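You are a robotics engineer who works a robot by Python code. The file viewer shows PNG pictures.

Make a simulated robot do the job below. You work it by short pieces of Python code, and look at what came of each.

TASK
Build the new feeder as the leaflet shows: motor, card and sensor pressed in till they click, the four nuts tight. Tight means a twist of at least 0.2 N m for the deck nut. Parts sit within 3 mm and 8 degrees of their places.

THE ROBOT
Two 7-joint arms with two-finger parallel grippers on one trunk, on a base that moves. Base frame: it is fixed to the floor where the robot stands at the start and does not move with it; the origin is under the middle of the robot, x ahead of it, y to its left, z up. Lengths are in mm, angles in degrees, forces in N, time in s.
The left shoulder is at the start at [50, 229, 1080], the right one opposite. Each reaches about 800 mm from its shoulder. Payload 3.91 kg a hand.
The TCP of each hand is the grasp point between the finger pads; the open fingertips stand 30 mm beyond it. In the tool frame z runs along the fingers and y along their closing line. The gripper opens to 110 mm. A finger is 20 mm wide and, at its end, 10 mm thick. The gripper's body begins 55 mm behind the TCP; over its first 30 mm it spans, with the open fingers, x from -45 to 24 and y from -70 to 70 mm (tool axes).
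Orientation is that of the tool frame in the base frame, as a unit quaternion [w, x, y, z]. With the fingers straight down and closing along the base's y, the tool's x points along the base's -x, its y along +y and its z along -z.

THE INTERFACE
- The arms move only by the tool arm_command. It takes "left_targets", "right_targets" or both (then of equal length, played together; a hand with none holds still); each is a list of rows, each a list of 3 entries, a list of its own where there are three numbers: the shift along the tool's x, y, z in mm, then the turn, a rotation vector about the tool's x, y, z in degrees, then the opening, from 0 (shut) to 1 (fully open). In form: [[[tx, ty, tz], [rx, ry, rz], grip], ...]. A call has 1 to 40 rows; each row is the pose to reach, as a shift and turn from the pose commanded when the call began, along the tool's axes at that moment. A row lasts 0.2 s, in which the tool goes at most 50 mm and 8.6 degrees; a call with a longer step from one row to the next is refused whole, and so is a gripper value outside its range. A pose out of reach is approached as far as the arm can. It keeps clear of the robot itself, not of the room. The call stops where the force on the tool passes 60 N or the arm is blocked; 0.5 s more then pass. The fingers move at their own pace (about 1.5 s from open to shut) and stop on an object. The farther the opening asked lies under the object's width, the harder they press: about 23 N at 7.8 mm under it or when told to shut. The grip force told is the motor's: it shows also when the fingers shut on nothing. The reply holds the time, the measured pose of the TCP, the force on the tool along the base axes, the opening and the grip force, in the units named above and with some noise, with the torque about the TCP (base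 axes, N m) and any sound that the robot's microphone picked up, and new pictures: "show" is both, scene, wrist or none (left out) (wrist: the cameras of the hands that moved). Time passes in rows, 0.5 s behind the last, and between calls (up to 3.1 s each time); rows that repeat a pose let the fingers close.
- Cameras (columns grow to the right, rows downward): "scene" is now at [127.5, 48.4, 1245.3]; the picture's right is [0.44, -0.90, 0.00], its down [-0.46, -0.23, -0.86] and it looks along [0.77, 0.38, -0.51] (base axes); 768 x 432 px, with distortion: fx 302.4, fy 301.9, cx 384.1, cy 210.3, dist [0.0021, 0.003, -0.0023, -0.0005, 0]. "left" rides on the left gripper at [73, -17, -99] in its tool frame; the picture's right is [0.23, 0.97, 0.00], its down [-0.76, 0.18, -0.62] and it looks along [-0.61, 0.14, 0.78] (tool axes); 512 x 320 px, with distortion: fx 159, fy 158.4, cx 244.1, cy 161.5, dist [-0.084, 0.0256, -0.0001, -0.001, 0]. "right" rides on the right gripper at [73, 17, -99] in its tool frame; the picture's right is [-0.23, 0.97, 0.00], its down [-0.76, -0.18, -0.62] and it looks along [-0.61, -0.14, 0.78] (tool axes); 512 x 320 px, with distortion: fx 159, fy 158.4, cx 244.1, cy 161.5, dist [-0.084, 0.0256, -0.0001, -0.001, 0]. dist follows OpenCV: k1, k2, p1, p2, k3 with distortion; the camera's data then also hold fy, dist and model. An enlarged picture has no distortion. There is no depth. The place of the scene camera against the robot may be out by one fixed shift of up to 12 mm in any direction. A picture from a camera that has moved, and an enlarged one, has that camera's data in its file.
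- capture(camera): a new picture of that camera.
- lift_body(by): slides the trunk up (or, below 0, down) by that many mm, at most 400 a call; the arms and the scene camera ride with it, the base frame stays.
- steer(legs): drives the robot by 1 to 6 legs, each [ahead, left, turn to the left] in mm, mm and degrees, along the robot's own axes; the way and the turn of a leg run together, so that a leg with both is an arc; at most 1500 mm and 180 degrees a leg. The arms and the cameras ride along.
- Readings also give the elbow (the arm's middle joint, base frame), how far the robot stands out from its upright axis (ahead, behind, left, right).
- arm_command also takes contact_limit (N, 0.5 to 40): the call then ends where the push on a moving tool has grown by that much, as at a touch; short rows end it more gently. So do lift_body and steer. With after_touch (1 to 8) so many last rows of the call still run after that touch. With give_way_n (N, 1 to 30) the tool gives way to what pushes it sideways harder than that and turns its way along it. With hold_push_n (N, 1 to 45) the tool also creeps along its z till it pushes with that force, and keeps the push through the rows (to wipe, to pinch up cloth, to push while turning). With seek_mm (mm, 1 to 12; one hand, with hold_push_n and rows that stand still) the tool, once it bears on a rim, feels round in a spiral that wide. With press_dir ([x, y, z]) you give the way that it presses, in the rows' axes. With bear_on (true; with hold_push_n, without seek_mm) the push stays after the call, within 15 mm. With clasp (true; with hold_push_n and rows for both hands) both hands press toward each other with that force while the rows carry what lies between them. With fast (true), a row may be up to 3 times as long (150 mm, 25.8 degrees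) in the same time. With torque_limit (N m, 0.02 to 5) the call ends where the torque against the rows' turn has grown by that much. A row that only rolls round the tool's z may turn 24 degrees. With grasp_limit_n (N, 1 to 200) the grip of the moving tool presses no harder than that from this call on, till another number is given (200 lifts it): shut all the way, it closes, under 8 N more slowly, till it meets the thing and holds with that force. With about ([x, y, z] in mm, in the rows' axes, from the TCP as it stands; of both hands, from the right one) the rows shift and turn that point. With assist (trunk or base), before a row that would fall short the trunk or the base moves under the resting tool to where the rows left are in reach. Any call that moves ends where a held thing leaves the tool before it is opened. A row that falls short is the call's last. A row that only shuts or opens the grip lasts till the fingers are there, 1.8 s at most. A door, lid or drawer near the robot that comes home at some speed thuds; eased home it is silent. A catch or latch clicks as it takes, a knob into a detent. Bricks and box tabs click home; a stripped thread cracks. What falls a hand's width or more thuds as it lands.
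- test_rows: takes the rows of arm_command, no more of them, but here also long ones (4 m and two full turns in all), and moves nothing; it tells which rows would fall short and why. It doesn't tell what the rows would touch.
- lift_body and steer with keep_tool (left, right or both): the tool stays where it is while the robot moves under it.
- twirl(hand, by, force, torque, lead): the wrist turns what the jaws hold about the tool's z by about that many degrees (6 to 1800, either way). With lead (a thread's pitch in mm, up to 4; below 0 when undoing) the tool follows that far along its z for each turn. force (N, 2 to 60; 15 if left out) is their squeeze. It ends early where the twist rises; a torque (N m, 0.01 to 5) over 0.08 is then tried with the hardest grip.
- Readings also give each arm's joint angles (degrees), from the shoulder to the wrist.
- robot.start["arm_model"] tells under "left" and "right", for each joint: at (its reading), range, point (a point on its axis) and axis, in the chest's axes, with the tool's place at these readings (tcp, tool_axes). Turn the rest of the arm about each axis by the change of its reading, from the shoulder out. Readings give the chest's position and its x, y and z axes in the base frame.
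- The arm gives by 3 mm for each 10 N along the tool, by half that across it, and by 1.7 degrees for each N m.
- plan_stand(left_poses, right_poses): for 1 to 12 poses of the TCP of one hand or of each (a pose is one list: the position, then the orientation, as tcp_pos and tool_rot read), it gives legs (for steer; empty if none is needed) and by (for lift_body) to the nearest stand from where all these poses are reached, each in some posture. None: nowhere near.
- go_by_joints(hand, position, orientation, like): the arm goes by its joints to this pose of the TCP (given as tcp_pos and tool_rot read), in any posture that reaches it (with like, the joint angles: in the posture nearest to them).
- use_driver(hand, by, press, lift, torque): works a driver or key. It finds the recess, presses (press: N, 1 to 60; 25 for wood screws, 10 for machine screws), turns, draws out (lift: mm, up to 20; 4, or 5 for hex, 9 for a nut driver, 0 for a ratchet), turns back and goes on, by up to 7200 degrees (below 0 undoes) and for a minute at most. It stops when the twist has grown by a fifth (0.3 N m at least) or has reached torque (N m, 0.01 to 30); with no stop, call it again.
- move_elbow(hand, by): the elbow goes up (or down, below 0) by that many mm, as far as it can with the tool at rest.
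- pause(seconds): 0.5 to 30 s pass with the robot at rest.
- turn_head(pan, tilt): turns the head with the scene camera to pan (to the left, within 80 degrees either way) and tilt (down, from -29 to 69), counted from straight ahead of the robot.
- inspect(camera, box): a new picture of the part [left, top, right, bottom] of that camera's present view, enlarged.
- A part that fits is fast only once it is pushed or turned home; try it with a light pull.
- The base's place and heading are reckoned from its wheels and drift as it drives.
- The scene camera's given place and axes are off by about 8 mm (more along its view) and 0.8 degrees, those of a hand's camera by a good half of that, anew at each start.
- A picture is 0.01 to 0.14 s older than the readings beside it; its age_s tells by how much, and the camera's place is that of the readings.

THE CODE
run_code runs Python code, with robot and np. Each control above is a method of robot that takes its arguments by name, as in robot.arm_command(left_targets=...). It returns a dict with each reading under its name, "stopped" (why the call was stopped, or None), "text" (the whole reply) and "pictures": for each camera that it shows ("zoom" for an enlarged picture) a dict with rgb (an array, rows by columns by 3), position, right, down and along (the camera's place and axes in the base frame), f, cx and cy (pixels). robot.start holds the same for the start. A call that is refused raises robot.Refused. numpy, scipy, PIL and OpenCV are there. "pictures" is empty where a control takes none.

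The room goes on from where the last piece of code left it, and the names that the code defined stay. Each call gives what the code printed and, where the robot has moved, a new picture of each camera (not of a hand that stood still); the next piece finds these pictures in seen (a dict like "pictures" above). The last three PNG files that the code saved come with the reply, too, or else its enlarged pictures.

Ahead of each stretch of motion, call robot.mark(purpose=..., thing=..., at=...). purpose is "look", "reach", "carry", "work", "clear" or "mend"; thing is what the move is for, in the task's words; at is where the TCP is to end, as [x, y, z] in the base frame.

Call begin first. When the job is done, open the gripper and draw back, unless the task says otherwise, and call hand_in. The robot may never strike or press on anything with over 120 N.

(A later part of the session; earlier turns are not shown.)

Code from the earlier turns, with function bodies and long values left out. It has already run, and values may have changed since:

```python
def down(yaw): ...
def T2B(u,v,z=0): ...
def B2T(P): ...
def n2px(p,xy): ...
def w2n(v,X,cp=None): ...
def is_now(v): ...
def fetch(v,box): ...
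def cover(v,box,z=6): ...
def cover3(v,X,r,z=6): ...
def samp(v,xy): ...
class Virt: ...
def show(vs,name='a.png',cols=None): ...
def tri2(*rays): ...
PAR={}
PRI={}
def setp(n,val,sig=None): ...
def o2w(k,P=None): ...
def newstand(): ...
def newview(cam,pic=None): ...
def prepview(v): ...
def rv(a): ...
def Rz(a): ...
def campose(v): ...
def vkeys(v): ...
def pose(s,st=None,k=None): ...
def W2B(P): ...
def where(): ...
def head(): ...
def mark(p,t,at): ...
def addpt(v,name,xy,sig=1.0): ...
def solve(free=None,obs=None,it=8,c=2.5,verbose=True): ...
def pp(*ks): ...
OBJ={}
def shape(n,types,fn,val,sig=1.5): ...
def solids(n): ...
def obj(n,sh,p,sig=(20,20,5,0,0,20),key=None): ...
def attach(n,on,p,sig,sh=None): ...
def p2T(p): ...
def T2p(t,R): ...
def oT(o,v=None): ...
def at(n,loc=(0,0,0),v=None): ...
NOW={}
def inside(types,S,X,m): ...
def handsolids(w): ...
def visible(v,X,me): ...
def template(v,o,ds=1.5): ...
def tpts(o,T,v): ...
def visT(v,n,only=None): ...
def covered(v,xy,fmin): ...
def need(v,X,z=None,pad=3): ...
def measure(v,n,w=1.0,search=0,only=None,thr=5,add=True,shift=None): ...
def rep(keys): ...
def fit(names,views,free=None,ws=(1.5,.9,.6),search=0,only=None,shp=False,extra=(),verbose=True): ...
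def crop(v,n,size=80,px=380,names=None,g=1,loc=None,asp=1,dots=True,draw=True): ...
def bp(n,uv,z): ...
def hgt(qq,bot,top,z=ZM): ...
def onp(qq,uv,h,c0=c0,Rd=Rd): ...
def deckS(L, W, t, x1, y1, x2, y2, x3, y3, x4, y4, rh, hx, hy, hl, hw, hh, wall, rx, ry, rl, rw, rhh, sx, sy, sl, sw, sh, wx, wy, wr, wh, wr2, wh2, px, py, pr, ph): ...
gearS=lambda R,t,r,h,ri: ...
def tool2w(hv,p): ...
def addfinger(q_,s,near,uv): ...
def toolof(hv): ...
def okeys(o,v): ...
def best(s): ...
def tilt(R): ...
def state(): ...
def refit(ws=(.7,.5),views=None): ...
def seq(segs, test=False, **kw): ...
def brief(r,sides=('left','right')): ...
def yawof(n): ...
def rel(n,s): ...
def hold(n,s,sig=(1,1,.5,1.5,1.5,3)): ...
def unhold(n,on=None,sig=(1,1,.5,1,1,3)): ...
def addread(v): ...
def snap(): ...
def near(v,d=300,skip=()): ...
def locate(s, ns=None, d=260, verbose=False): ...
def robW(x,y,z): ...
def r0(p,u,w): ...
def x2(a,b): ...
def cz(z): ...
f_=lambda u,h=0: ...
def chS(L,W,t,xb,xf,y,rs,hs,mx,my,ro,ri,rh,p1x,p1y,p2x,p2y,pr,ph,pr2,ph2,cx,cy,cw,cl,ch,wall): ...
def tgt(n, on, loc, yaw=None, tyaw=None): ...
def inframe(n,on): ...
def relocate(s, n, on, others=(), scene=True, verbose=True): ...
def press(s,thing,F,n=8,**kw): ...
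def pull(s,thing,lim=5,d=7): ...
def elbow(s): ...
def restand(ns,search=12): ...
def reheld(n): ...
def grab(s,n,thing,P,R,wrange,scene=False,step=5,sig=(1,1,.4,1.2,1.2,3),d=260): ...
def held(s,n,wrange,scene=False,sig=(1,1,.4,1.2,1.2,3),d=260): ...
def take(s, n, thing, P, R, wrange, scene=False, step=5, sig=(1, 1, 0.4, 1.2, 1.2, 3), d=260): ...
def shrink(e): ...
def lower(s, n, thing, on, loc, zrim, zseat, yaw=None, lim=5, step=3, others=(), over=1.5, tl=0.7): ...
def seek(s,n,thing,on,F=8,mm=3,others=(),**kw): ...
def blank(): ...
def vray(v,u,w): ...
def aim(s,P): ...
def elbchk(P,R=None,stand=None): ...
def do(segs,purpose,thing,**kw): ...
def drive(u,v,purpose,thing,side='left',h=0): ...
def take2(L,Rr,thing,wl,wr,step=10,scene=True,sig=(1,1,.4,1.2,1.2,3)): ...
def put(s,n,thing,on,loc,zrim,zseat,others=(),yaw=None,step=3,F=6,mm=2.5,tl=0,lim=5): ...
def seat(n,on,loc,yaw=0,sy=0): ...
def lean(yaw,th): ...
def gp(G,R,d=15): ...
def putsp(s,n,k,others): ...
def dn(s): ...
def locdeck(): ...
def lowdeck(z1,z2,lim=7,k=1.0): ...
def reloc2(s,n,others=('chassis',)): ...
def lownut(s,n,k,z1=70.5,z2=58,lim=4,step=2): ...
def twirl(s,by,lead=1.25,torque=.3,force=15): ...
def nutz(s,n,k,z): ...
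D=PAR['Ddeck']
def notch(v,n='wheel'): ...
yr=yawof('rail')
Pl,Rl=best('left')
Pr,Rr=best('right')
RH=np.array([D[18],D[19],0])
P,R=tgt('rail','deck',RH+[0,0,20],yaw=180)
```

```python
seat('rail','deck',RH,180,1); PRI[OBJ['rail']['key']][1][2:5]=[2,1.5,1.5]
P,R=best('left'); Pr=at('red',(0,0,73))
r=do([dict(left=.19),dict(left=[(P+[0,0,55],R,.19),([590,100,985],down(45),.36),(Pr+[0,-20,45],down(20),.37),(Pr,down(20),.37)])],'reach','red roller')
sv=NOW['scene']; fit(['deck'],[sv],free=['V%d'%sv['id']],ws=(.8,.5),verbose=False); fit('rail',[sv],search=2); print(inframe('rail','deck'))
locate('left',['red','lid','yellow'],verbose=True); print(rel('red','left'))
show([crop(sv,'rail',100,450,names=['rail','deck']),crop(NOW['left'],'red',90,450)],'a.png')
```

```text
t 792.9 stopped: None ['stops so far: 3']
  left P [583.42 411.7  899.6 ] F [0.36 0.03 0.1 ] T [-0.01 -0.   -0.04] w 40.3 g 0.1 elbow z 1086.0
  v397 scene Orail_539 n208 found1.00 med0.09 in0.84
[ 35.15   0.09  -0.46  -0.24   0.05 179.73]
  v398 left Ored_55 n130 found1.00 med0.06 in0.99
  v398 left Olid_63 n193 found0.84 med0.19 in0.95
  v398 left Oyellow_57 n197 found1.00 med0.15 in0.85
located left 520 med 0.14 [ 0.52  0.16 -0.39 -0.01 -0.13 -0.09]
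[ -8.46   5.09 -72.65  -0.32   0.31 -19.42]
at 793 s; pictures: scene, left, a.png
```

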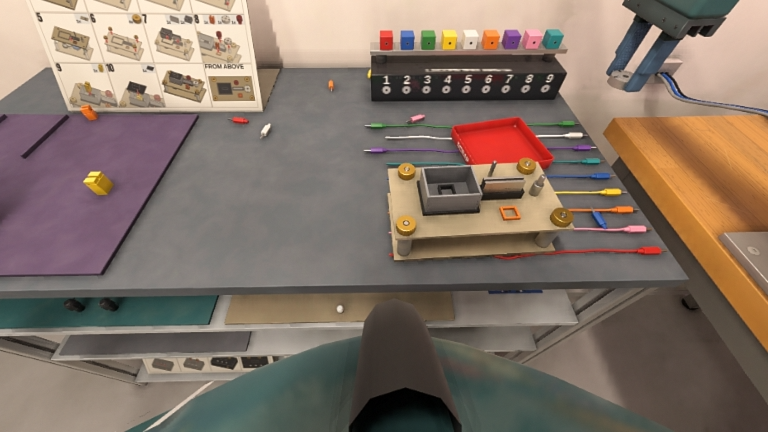

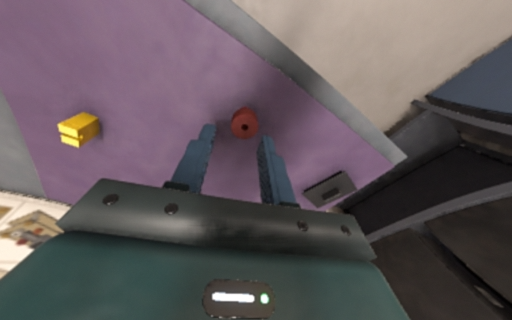

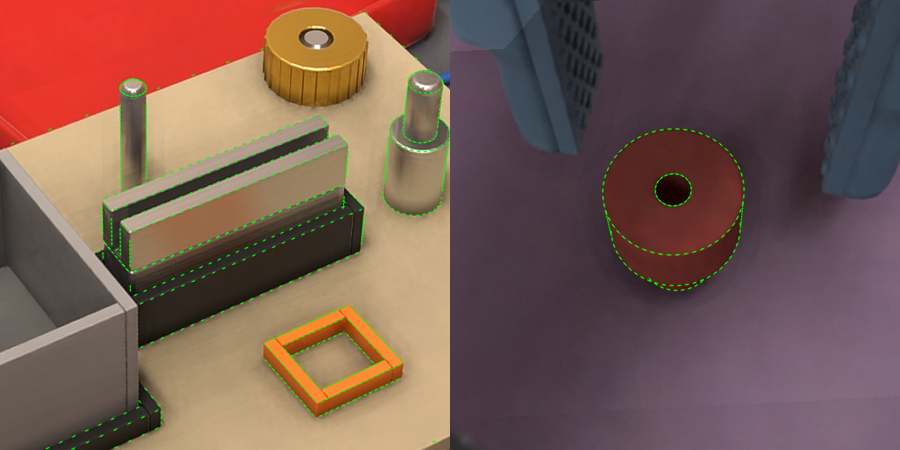

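```python
P=aim('left',at('red',(0,0,48.5)))
r=do([dict(left=[(P+[0,0,19],down(20),None),(P,down(20),None)],step=9,blend=4),dict(left=0,n=2)],'reach','red roller')
held('left','red',(22,28),sig=(2,2,.5,.8,.8,3))
RP=np.array([D[34],D[35],0]); print(RP)
P0,R0=best('left'); P,R=tgt('red','deck',RP+[0,0,42],tyaw=5)
r=do([dict(left=[(P0+[0,0,100],R0,0),([P[0],P[1]+30,1000],R,0),(P+[0,0,12],R,0),(P,R,0)],blend=30)],'carry','red roller')
reheld('red'); relocate('left','red','deck',others=['hopper','n3','rail'])
show([crop(NOW[v],'red',100,380,names=['red','deck']) for v in('scene','left')],'a.png')
```

```text
t 795.5 stopped: None ['stops so far: 3']
  left P [573.77 413.34 873.7 ] F [-0.86 -0.32  0.1 ] T [-0.01  0.    0.01] w 23.3 g 23.5 elbow z 1085.0
located left 195 med 0.17 [ 0.45  0.82 -0.03  0.04 -0.02 -0.05]
  v401 left Ored_546 n87 found1.00 med0.05 in0.94
red in hand [  0.87   0.51 -47.04   0.17  -0.09 -20.36]
[30.1  31.73  0.  ]
t 800.8 stopped: None ['stops so far: 3']
  left P [ 639.54 -366.49  976.  ] F [-0.59 -0.24  0.1 ] T [-0.01  0.03 -0.01] w 23.3 g 23.0 elbow z 1184.6
  v404 left Odeck_357 n602 found0.97 med0.14 in0.82
  v404 left Ohopper_505 n497 found0.91 med0.11 in0.92
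  v404 left On3_409 n85 found1.00 med0.26 in0.46
  v404 left Orail_539 n215 found0.99 med0.18 in0.85
  v403 scene Odeck_357 n653 found0.99 med0.07 in0.91
  v404 left Ored_550 n86 found1.00 med0.05 in0.99
  v403 scene Ored_550 n88 found1.00 med0.10 in0.90
red in hand [  1.03   0.48 -46.74   0.29  -0.88 -20.36] on deck [28.34 26.47 42.72  0.56 -0.06 70.93]
at 801 s; pictures: scene, left, a.png
```

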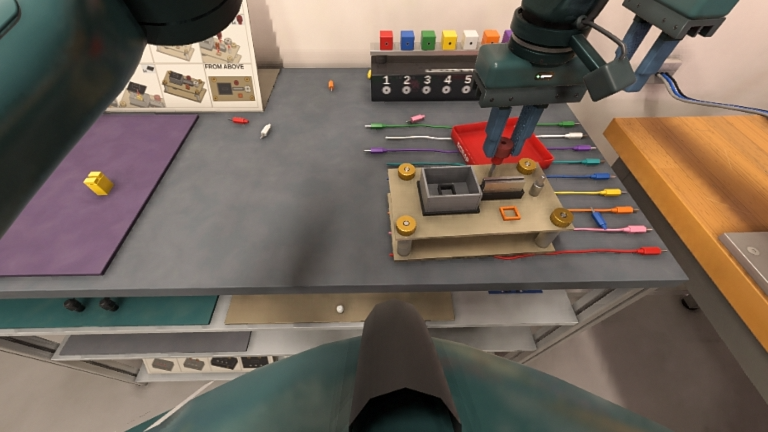

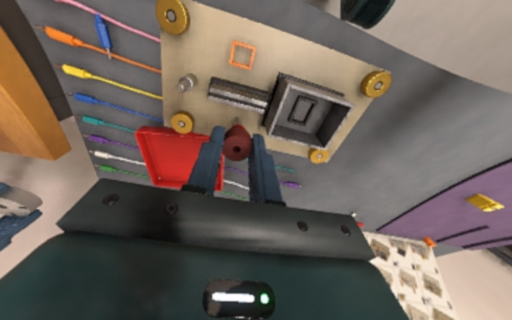

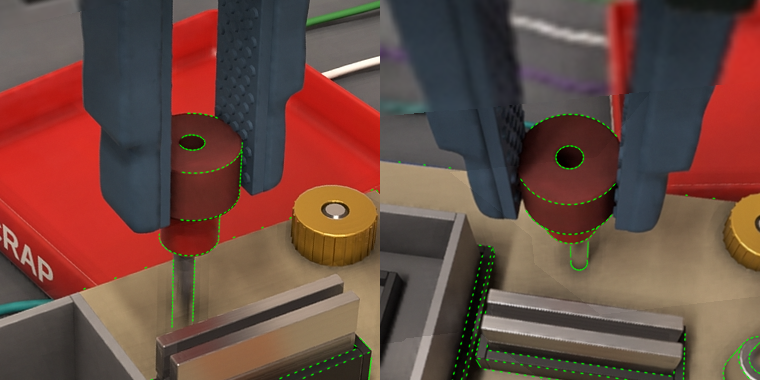

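```python
def nudge(s,n,thing,on,loc,z,others=(),yaw=None):
    cur=inframe(n,on); e=shrink(np.array(loc[:2])-cur[:2]); P0,R0=best(s); t,R=oT(OBJ[on])
    Rn=R0 if yaw is None else Rz((yaw-cur[5]+180)%360-180)@R0
    r=do([{s:[(P0+R@np.r_[e,z-cur[2]],Rn,None)],'step':3}],'carry',thing); relocate(s,n,on,others,verbose=False); return inframe(n,on)
nudge('left','red','red roller','deck',RP,39.5,['hopper'])
c=put('left','red','red roller','deck',RP,35.5,0,others=['hopper'],step=4,F=6,mm=2.5)
show([crop(NOW[v],'red',100,340,names=['red','deck']) for v in('scene','left')],'a.png')
```

```text
t 802.0 stopped: None ['stops so far: 3']
  left P [ 645.   -368.28  974.7 ] F [-0.08  0.27 -0.5 ] T [-0.01 -0.03  0.03] w 23.3 g 23.1 elbow z 1182.9
red in hand [  1.06   0.49 -46.75   0.29  -0.91 -20.36] on deck [29.74 31.36 41.37  0.65 -0.02 70.93]
t 805.0 stopped: None ['stops so far: 3']
  left P [ 644.33 -368.23  932.8 ] F [-0.28 -1.33  0.1 ] T [-0.04  0.02  0.01] w 23.3 g 22.5 elbow z 1166.5
red in hand [  1.04   0.49 -46.76   0.28  -0.81 -20.36] on deck [29.87 32.03  0.12  0.6  -0.07 70.93]
at 805 s; pictures: scene, left, a.png
```

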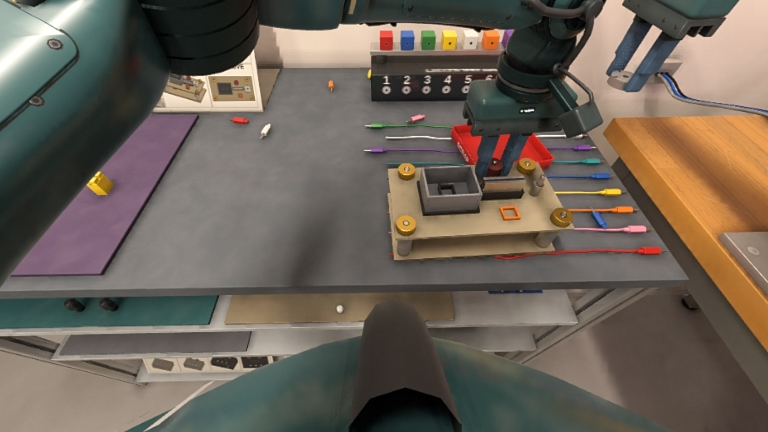

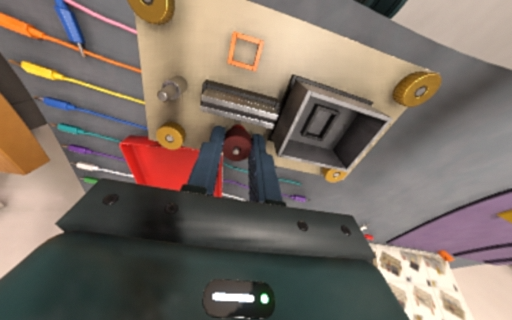

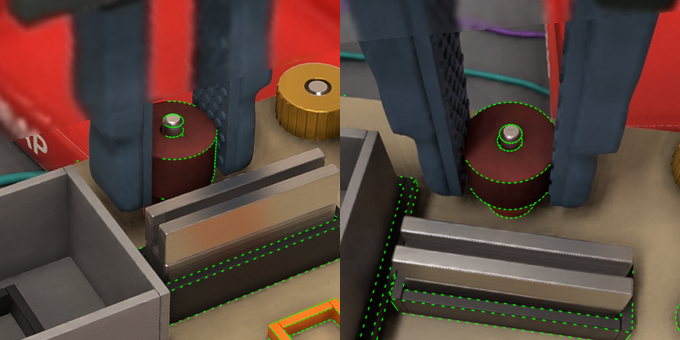

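```python
seat('red','deck',RP); ys=yawof('sensor'); print(ys,PAR['Dsensor'])
P,R=best('left')
r=do([dict(left=.3),dict(left=[(P+[0,0,55],R,.3),(robW(560,229,1000),lean(ys,12),.25)])],'clear','red roller')
r=drive(203,-100,'carry','wheel',side='right'); restand(['deck','sB','sR','hopper'],search=15)
fit('red',[NOW['scene']],verbose=False); print(inframe('red','deck'))
WP=np.array([D[28],D[29],0]); yw=-7.5+90*round((inframe('wheel','deck')[5]+7.5)/90); print(WP,yw,inframe('wheel','deck'))
P,R=tgt('wheel','deck',WP+[0,0,42],yaw=yw); print(elbchk(P,R),tilt(R))
r=do([dict(right=[(P+[0,0,28],R,0),(P,R,0)],step=36,blend=20)],'carry','wheel'); print(elbow('right'))
reheld('wheel'); relocate('right','wheel','deck',others=['hopper','n3','n4','red'])
show([crop(NOW[v],'wheel',100,380,names=['wheel','deck']) for v in('scene','right')],'a.png')
```

```text
22.32136287397177 [16.2  13.67 16.47 25.97  5.81]
t 808.6 stopped: None ['stops so far: 3']
  left P [764.74  13.93 999.2 ] F [ 0.36  0.03 -0.6 ] T [-0.01  0.02  0.03] w 28.5 g 0.0 elbow z 1210.8
t 810.3 stopped: None ['stops so far: 3']
stand [204.32 -96.36   0.3 ] deck 0.10/0.99; sB 0.13/1.00; sR 0.06/1.00; hopper 0.06/0.95
[29.94 31.92 -0.22 -0.53  0.43 -0.  ]
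[87.98 -0.15  0.  ] 82.5 [128.24 145.38  83.73  -0.11  -0.16  84.58]
(array([ 370.8 , -605.18, 1115.9 ]), np.float64(42.365010198613405)) [  0.14  -0.14 -86.48]
t 812.1 stopped: None ['stops so far: 3']
  right P [ 619.02 -426.4   963.1 ] F [ 0.5   0.29 -0.3 ] T [-0.01  0.   -0.03] w 37.0 g 23.2 elbow z 1087.0
[ 387.86 -604.89 1087.  ]
  v420 right Odeck_357 n377 found0.99 med0.11 in0.86
  v420 right Ohopper_505 n98 found1.00 med0.14 in1.00
  v420 right On3_409 n57 found1.00 med0.11 in0.95
  v420 right On4_468 n112 found1.00 med0.17 in0.85
  v420 right Ored_557 n113 found1.00 med0.07 in0.84
  v418 scene Odeck_357 n592 found0.99 med0.07 in0.91
  v420 right Owheel_568 n96 found0.97 med0.08 in0.97
  v418 scene Owheel_568 n78 found1.00 med0.02 in0.99
wheel in hand [  0.69   0.02 -33.56   0.04  -0.29  82.38] on deck [86.94  2.59 42.52  0.14 -0.25 82.46]
at 812 s; pictures: scene, right, left, a.png
```

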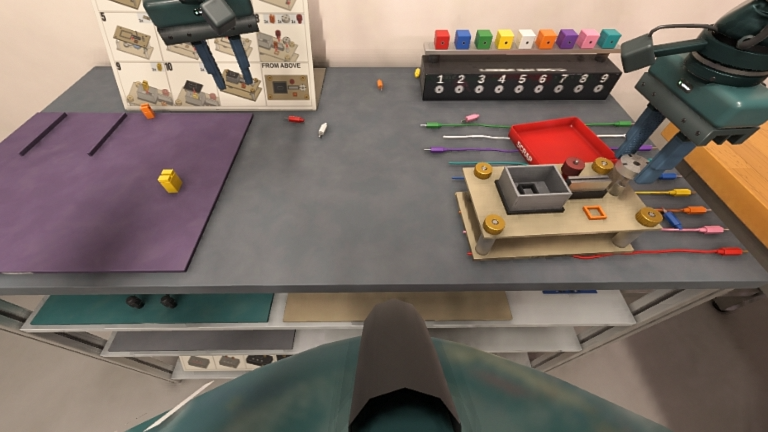

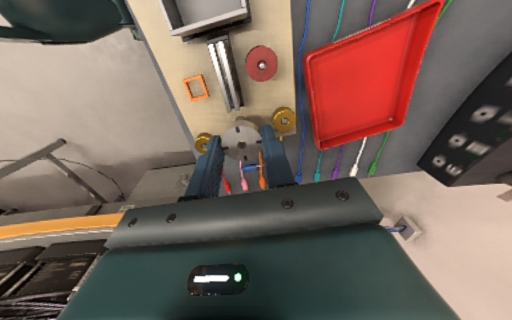

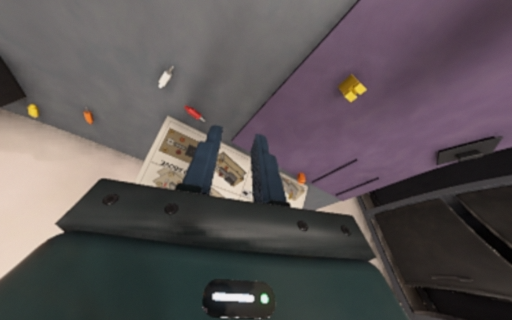

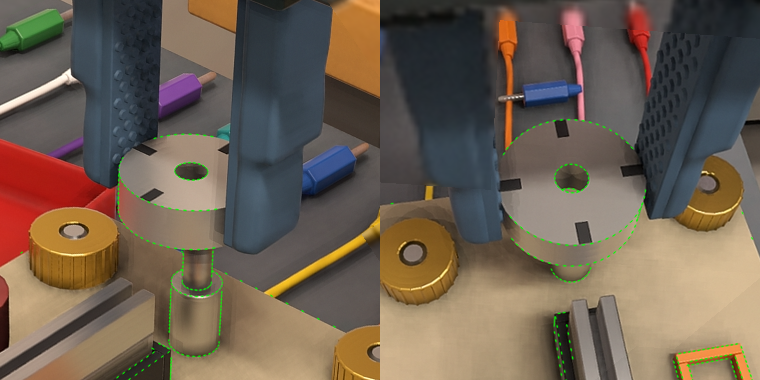

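```python
c=put('right','wheel','wheel','deck',WP,35.5,20,others=['n4','red'],yaw=yw,step=3,F=6,mm=2.5); print(elbow('right'),notch(NOW['right'])+c[5])
show([crop(NOW[v],'wheel',90,340,names=['wheel','deck']) for v in('scene','right')],'a.png')
```

```text
t 813.9 stopped: stopped in row 6 (right hand): the force on the tool changed by as much as was asked; the commanded pose now lies on the row's line, as far along as the tool got ['stops so far: 3', "stopped in row 6 (right hand): the force on the tool changed by as much as was asked; the commanded pose now lies on the row's line, as far along as the tool got"]
  right P [ 614.46 -424.45  956.3 ] F [-0.1  -0.18 -0.2 ] T [-0.03  0.03  0.01] w 37.0 g 23.1 elbow z 1084.0
wheel in hand [  0.72   0.05 -33.53   0.09  -0.38  82.38] on deck [86.65 -0.71 35.68  0.25 -0.22 82.45]
t 820.8 stopped: stopped in row 3 (right hand): it sank and bears again, or is held from two sides; the commanded pose is now the measured one ['the right tool went since the first touch: [0.9, 0.6, 0.0]', 'stops so far: 3', 'stopped in row 3 (right hand): it sank and bears again, or is held from two sides; the commanded pose is now the measured one']
  right P [ 617.82 -427.78  939.  ] F [-2.55 -1.1   1.  ] T [-0.04  0.02  0.01] w 37.0 g 23.1 elbow z 1080.6
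wheel in hand [  0.72   0.04 -33.52   0.13  -0.32  82.38] on deck [88.13  0.34 19.77 -0.33 -0.45 82.43]
[ 379.45 -608.33 1080.6 ] 90.5526804032086
at 821 s; pictures: scene, right, a.png
```

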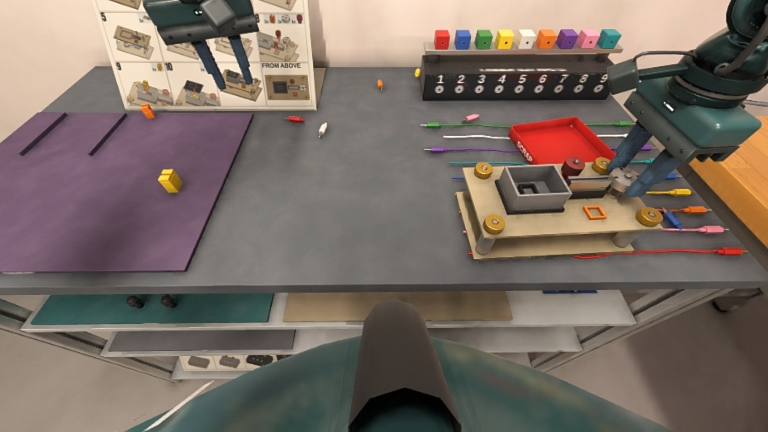

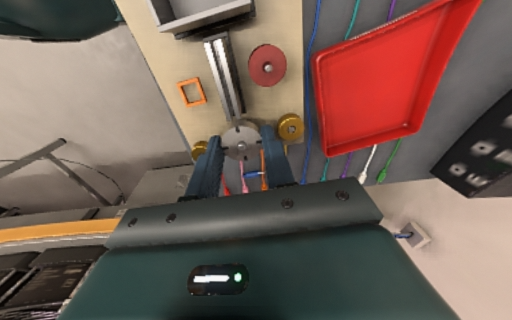

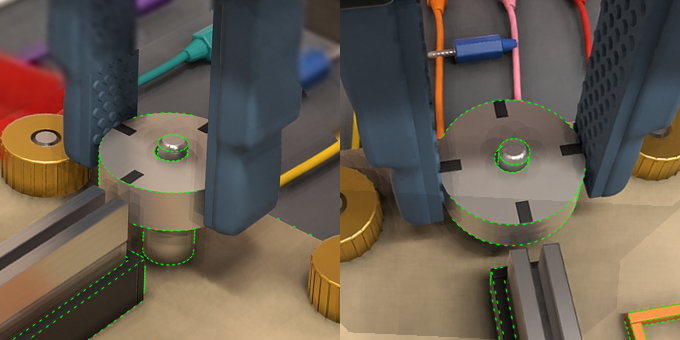

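```python
seat('wheel','deck',WP+[0,0,20],yw); yy=yawof('yellow'); print(yy,PAR['Dyellow'])
P,R=best('right')
r=do([dict(right=.45),dict(right=[(P+[0,0,50],R,.45),(robW(440,-130,995),down(yy),.29)])],'clear','wheel')
r=drive(203,178,'reach','sensor and pusher'); restand(['lid','yellow','sensor','deck'],search=15)
fit(['sensor','yellow'],[NOW['scene']],shp=True); ys=yawof('sensor'); yy=yawof('yellow')
Rl=lean(ys,12); Pl=gp(at('sensor',(0,0,17)),Rl,22)+[0,0,29]; Pr=at('yellow',(0,0,73))
r=do([dict(left=[(Pl+[-12,0,30],Rl,.25),(Pl,Rl,.25)],right=[(Pr+[0,-15,40],down(yy),.29),(Pr,down(yy),.29)],step=38)],'reach','sensor and pusher')
fit('sensor',[NOW['left']],free=['V%d'%NOW['left']['id']],search=3); fit('sensor',[NOW['left'],NOW['scene']],shp=True,extra=['V%d'%NOW['left']['id']]); print(rel('sensor','left'),PAR['Dsensor'])
locate('right',['yellow','sensor','lid']); fit('yellow',[NOW['right'],NOW['scene']],shp=True); print(rel('yellow','right'),PAR['Dyellow'])
show([crop(NOW[v],n,70,330) for v,n in(('scene','sensor'),('left','sensor'),('scene','yellow'),('right','yellow'))],'a.png')
```

```text
3.8601952872474645 [23.73 15.45 25.78 31.12  4.11]
t 824.9 stopped: None ['stops so far: 3']
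  right P [ 645.6  -221.14  993.8 ] F [ 0.18 -0.1  -0.3 ] T [ 0.01 -0.   -0.01] w 33.0 g 0.0 elbow z 1119.2
t 828.1 stopped: None ['stops so far: 3']
stand [197.35 185.16  -0.15] lid 0.09/0.98; yellow 0.09/0.99; sensor 0.13/0.92; deck 0.10/0.92
  v430 scene Osensor_59 n157 found0.92 med0.11 in0.92
  v430 scene Oyellow_57 n193 found0.98 med0.11 in0.94
t 830.3 stopped: None ['stops so far: 3']
  left P [879.52 400.65 893.8 ] F [0.82 0.24 0.1 ] T [-0.04 -0.01  0.04] w 28.5 g 0.1 elbow z 1117.0
  right P [680.46 265.12 898.6 ] F [-0.15  0.77  0.5 ] T [ 0.01  0.05 -0.01] w 33.0 g 0.1 elbow z 1079.5
  v434 left Osensor_59 n160 found0.94 med0.13 in0.84
  v434 left Osensor_59 n159 found0.95 med0.13 in0.83
[ -9.53   0.3  -64.68   0.17  11.74  -0.16] [15.99 13.58 16.51 25.88  5.86]
located right 204 med 0.09 [ 1.12 -0.47  0.    0.03 -0.03 -0.01]
  v435 right Oyellow_57 n203 found0.98 med0.09 in0.90
  v433 scene Oyellow_57 n194 found0.98 med0.15 in0.90
[ -0.39  -0.63 -70.84   0.18   0.04  -0.27] [23.7  15.59 25.79 31.13  4.12]
at 830 s; pictures: scene, right, left, a.png
```

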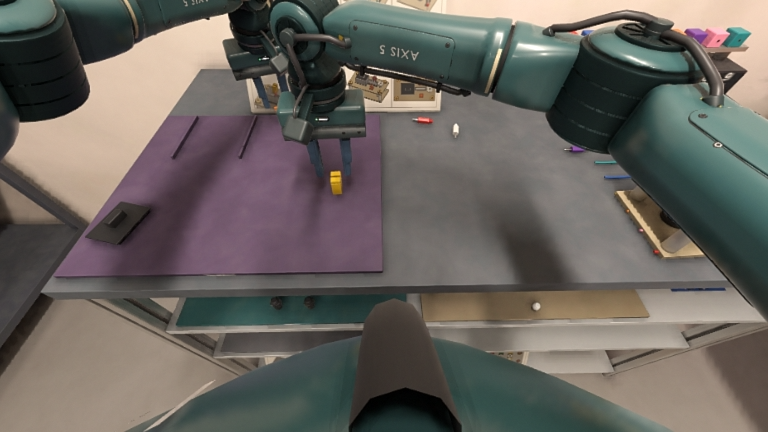

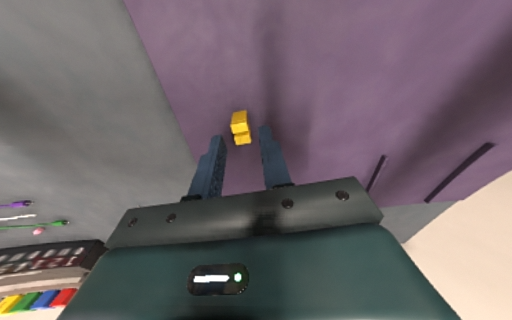

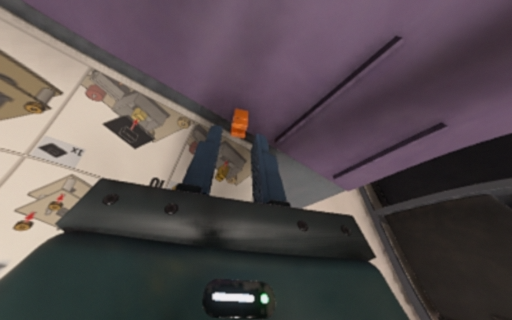

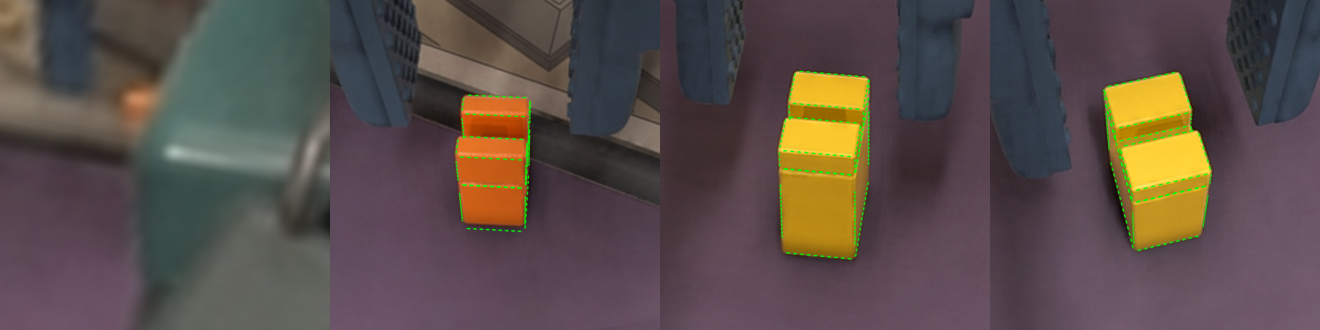

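```python
ys=yawof('sensor'); yy=yawof('yellow'); Rl=lean(ys,12)
take2(('sensor',gp(at('sensor',(0,0,17)),Rl,22),Rl),('yellow',at('yellow',(0,0,44.5)),down(yy)),'sensor and pusher',(11,16),(13,18),step=9,scene=False,sig=(1.5,1,.7,.6,.6,2)) if False else None
r=do([dict(left=[(aim('left',gp(at('sensor',(0,0,17)),Rl,22)),Rl,None)],right=[(aim('right',at('yellow',(0,0,44.5))),down(yy),None)],step=9),dict(left=0,right=0,n=2)],'reach','sensor and pusher')
assert r['stopped'] is None and 11<r['left_grip_width']<16 and 13<r['right_grip_width']<18
for s,n in(('left','sensor'),('right','yellow')):
    hold(n,s,(1.5,1.5,1,.6,.6,2)); PAR[OBJ[n]['key']][1]=PRI[OBJ[n]['key']][0][1]=.3 if s=='left' else 0
    fit(n,[NOW[s]],search=2.5,ws=(1,.6)); print(n,PAR[OBJ[n]['key']])
Pl,Rl=best('left');Pr,Rr=best('right')
r=do([dict(left=[(Pl+[-18,-6,80],Rl,0),(robW(480,130,990),lean(70,12),0),(robW(375,-125,990),lean(93.4,12),0)],right=[(Pr+[0,0,85],Rr,0),(robW(565,-365,1005),down(3.4),0)],blend=40)],'carry','sensor and pusher')
SF=np.array([D[23],D[24],0]); P,R=tgt('sensor','deck',SF+[0,0,11],yaw=180); print(SF,P,P-190*R[:,2]); blank()
```

```text
t 832.4 stopped: None ['stops so far: 3']
  left P [878.64 400.36 867.5 ] F [-0.59 -0.24 -0.1 ] T [ 0.02 -0.    0.04] w 13.6 g 23.4 elbow z 1101.0
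  right P [679.75 264.14 873.7 ] F [ 0.43 -0.47  0.6 ] T [-0.02  0.    0.  ] w 15.6 g 22.8 elbow z 1065.2
  v437 left Osensor_589 n61 found0.90 med0.12 in0.90
sensor [ -4.14   0.02 -38.37  -0.07  12.79   0.43]
  v438 right Oyellow_590 n113 found0.99 med0.05 in0.95
yellow [ -0.9    0.16 -45.97   0.01  -0.28   0.96]
t 836.3 stopped: None ['stops so far: 3']
  left P [571.66  62.08 992.2 ] F [0.05 0.09 0.3 ] T [-0.02 -0.01  0.02] w 13.6 g 23.0 elbow z 1243.8
  right P [ 759.98 -178.15 1007.3 ] F [-0.6   0.56  0.1 ] T [ 0.02 -0.05  0.01] w 15.6 g 23.1 elbow z 1121.0
[ 40.11 -36.19   0.  ] [ 577.84 -386.03  935.7 ] [ 580.18 -428.23 1120.94]
at 836 s; pictures: scene, right, left, a.png
```

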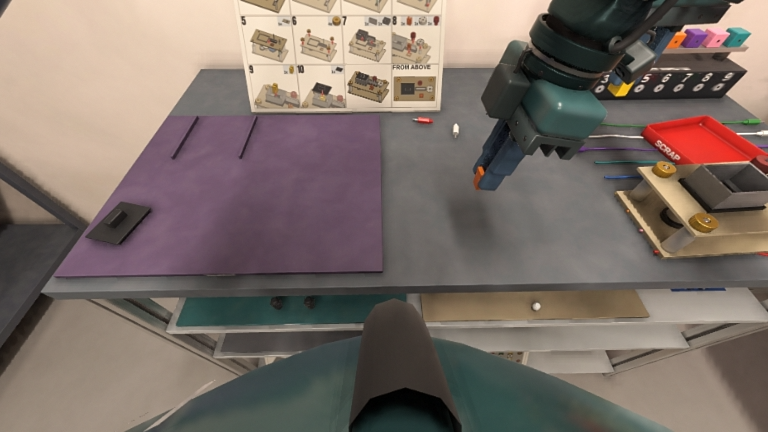

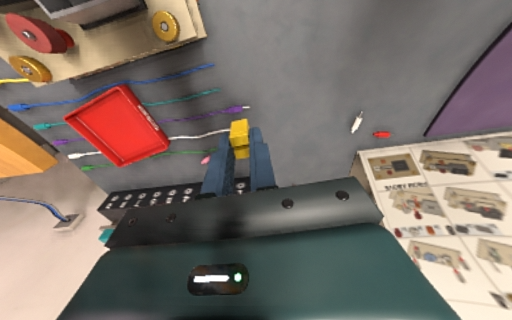

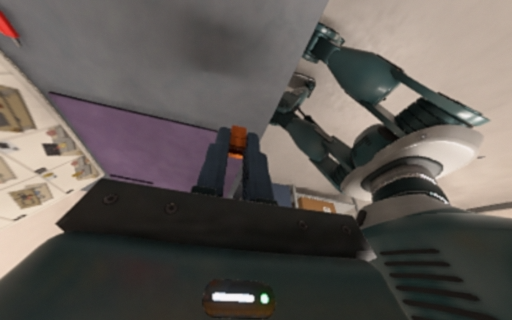

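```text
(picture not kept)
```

```python
attach('sensor','left',PAR[OBJ['sensor']['key']].copy(),[1.5,.4,1.5,.6,1.5,.6]); PRI['Dsensor'][1][:]=.6
locate('left',['deck','lid'],d=900) if False else None
fit('sensor',[NOW['left'],NOW['scene']],search=2,ws=(1.2,.8,.5),shp=True,extra=['V%d'%NOW['left']['id']]); print(PAR[OBJ['sensor']['key']],PAR['Dsensor'])
qa=crop(NOW['scene'],'sensor',60,380)
r=drive(203,-252,'carry','sensor',h=-2); restand(['deck','sB','sR','hopper'],search=20); print(elbow('right'))
P,R=tgt('sensor','deck',SF+[0,0,11],yaw=180)
r=do([dict(left=[(P+[0,0,35],R,0),(P,R,0)],step=22,blend=10)],'carry','sensor')
relocate('left','sensor','deck',others=['hopper','rail'])
show([qa]+[crop(NOW[v],'sensor',80,380,names=['sensor','deck']) for v in('scene','left')],'a.png')
```

```text
v440 left Osensor_594 n63 found0.98 med0.08 in0.65
  v439 scene Osensor_594 n38 found0.73 med0.15 in0.71
[ -1.79   0.25 -39.89  -0.27  10.18  -0.07] [15.95 13.57 16.49 25.88  5.82]
t 840.9 stopped: None ['stops so far: 3']
stand [ 206.13 -254.42   -1.89] deck 0.08/0.99; sB 0.06/1.00; sR 0.05/0.98; hopper 0.06/0.94
[ 474.54 -701.54 1121.6 ]
t 842.1 stopped: None ['stops so far: 3']
  left P [ 577.69 -387.5   936.4 ] F [-0.25  0.37  0.2 ] T [ 0.    0.01 -0.04] w 13.6 g 22.8 elbow z 1219.4
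  v446 left Odeck_357 n230 found0.97 med0.17 in0.70
  v446 left Ohopper_505 n56 found1.00 med0.08 in1.00
  v446 left Orail_539 n132 found0.96 med0.09 in0.85
  v445 scene Odeck_357 n408 found0.99 med0.08 in0.88
  v446 left Osensor_594 n62 found0.98 med0.06 in0.81
  v445 scene Osensor_594 n25 found0.57 med0.16 in0.64
sensor in hand [ -1.68   0.27 -39.97  -0.41  10.    -0.21] on deck [ 40.04 -36.15  11.13   0.14  -0.2  179.68]
at 842 s; pictures: scene, right, left, a.png
```

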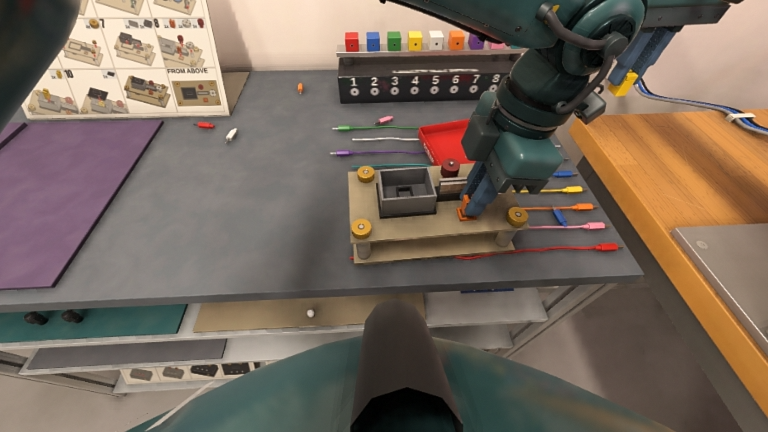

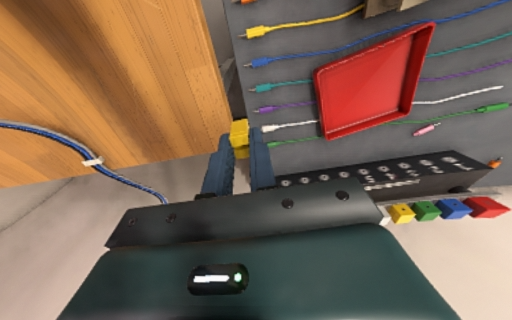

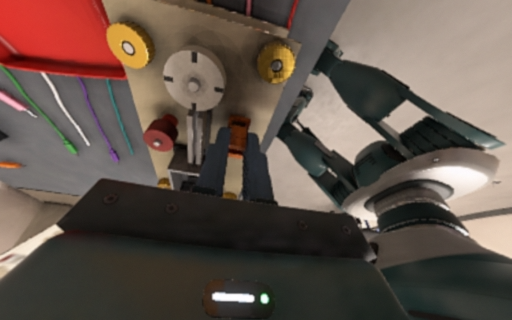

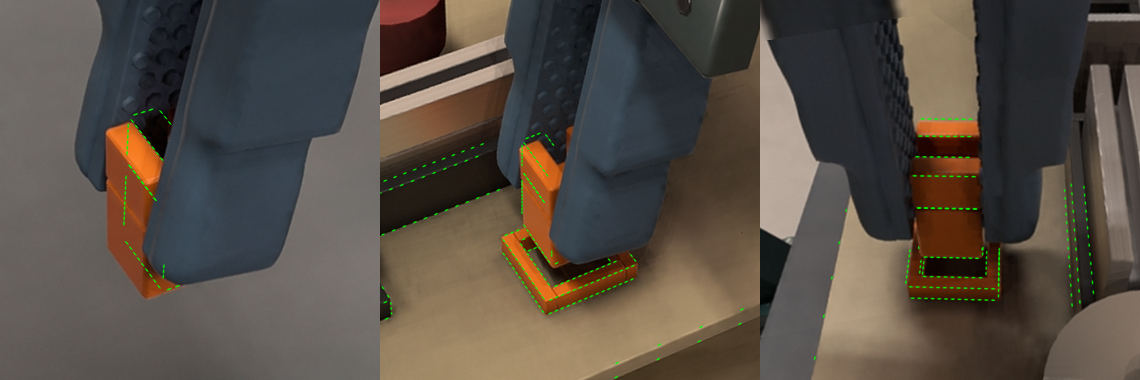

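```python
sv,hv=NOW['scene'],NOW['left']
attach('sensor','left',[-.5,.27,-41.5,-.2,11.8,0],[3,.4,3,.5,.8,.5])
fit(['deck','hopper','rail','n3','n4','wheel','red'],[hv],free=['V%d'%hv['id']],search=2,ws=(1,.6))
fit('sensor',[hv,sv],search=4,ws=(1.2,.8,.5),extra=['V%d'%hv['id']]); print(PAR[OBJ['sensor']['key']],inframe('sensor','deck'))
show([crop(v,'sensor',50,520,names=['sensor','deck'],g=.7) for v in(sv,hv)]+[crop(sv,'sensor',50,520,draw=False,g=.7)],'a.png')
```

```text
v446 left Odeck_357 n239 found0.98 med0.18 in0.71
  v446 left Ohopper_505 n55 found1.00 med0.09 in0.91
  v446 left Orail_539 n128 found0.92 med0.21 in0.56
  v446 left On3_409 n102 found0.94 med0.16 in0.68
  v446 left On4_468 n112 found1.00 med0.15 in0.85
  v446 left Owheel_575 n113 found0.99 med0.12 in0.86
  v446 left Ored_557 n135 found0.97 med0.18 in0.75
  v446 left Osensor_602 n53 found0.87 med0.13 in0.85
  v445 scene Osensor_602 n59 found0.97 med0.07 in0.92
[ -2.24   0.35 -40.97  -0.69  13.15   0.29] [ 40.42 -36.4   10.09   0.43  -3.37 179.9 ]
at 842 s; pictures: a.png
```

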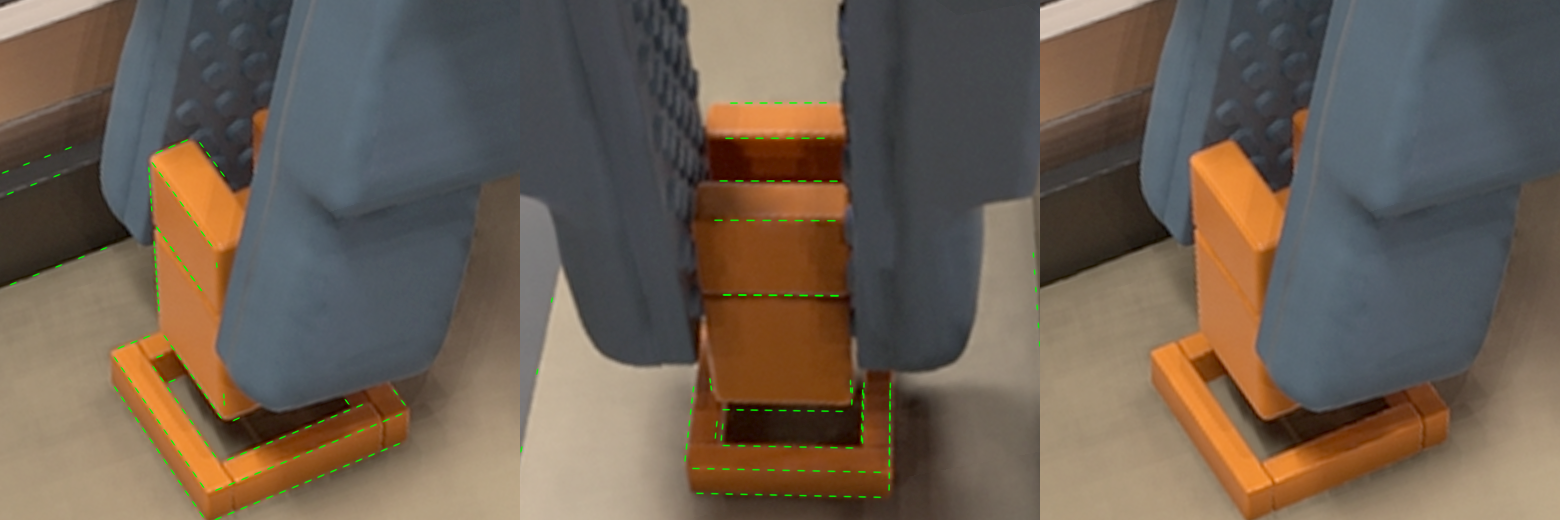

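```python
h=PAR[OBJ['sensor']['key']].copy(); k=OBJ['sensor']['key']; PAR[k][4]=12.6; PAR[k][3]=-.4
P,R=tgt('sensor','deck',SF+[0,0,8],yaw=180); PAR[k][:]=h
r=do([dict(left=[(P,R,0)],step=6)],'carry','sensor')
def locsens():
    sv,hv=NOW['scene'],NOW['left']
    fit(['deck','hopper'],[sv],free=['V%d'%sv['id']],search=2,ws=(.8,.5),verbose=False)
    fit(['deck','n3','n4','wheel','red'],[hv],free=['V%d'%hv['id']],search=3,ws=(1,.6),verbose=False)
    fit('sensor',[hv,sv],search=1.5,ws=(.9,.5),extra=['V%d'%hv['id']]); print(PAR[OBJ['sensor']['key']],inframe('sensor','deck'))
    show([crop(v,'sensor',50,380,names=['sensor','deck'],g=.7) for v in(sv,hv)],'a.png')
locsens()
```

```text
t 843.2 stopped: None ['stops so far: 3']
  left P [ 578.49 -388.69  934.6 ] F [ 0.36 -1.   -0.5 ] T [-0.02 -0.02  0.  ] w 13.6 g 23.3 elbow z 1217.1
  v449 left Osensor_602 n54 found0.86 med0.09 in0.85
  v448 scene Osensor_602 n62 found0.97 med0.11 in0.81
[ -2.21   0.28 -40.96  -0.73  13.24   0.14] [ 40.49 -35.71   8.5    0.51  -0.39 179.81]
at 843 s; pictures: scene, left, a.png
```

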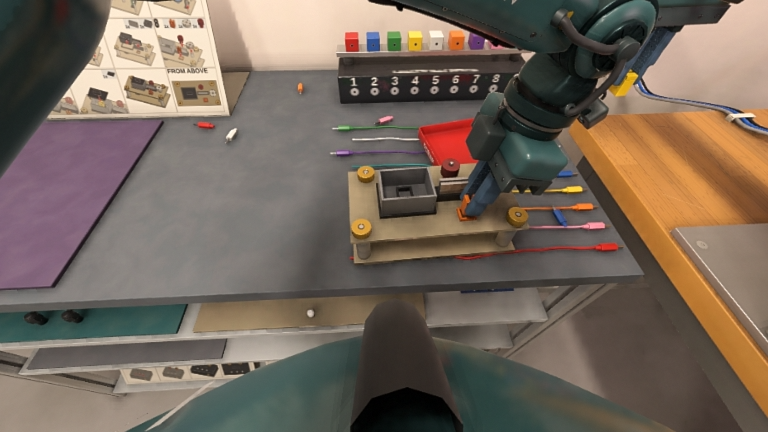

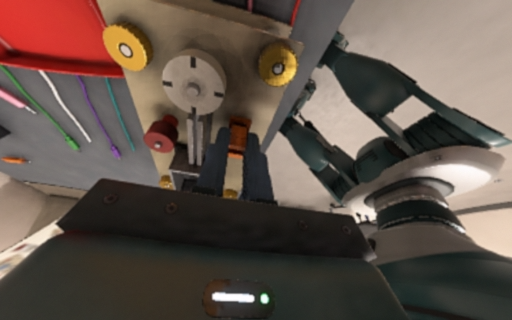

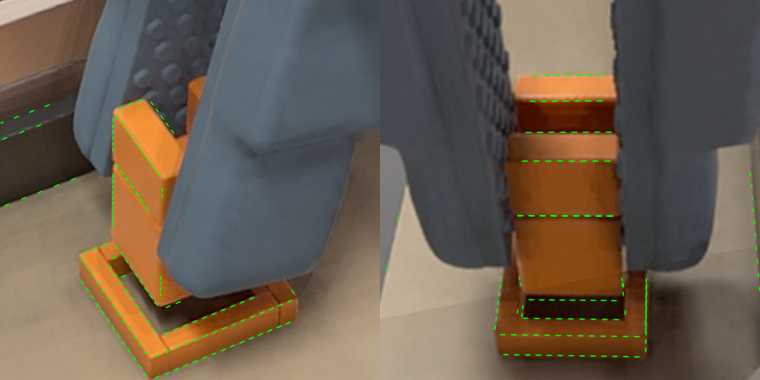

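```python
cur=inframe('sensor','deck'); e=shrink(SF[:2]-cur[:2]); P0,R0=best('left'); Rk=oT(OBJ['deck'])[1]
r=do([dict(left=[(P0+Rk@np.r_[e,6-cur[2]],R0,0),(P0+Rk@np.r_[e,-4-cur[2]],R0,0)],step=2,blend=0)],'work','sensor',contact_limit=8)
locsens()
```

```text
t 845.5 stopped: stopped in row 9 (left hand): the force on the tool changed by as much as was asked; the commanded pose now lies on the row's line, as far along as the tool got ['heard: snap', 'stops so far: 3', "stopped in row 9 (left hand): the force on the tool changed by as much as was asked; the commanded pose now lies on the row's line, as far along as the tool got"]
  left P [ 578.37 -388.5   927.  ] F [ 0.04 -0.14  0.7 ] T [-0.09 -0.02 -0.05] w 13.6 g 23.5 elbow z 1202.5
  v452 left Osensor_602 n49 found1.00 med0.11 in0.92
  v451 scene Osensor_602 n50 found0.96 med0.08 in0.86
[ -2.23   0.29 -40.94  -0.6   13.33   0.25] [ 40.74 -36.05  -0.26   0.44  -0.64 179.92]
at 846 s; pictures: scene, left, a.png
```

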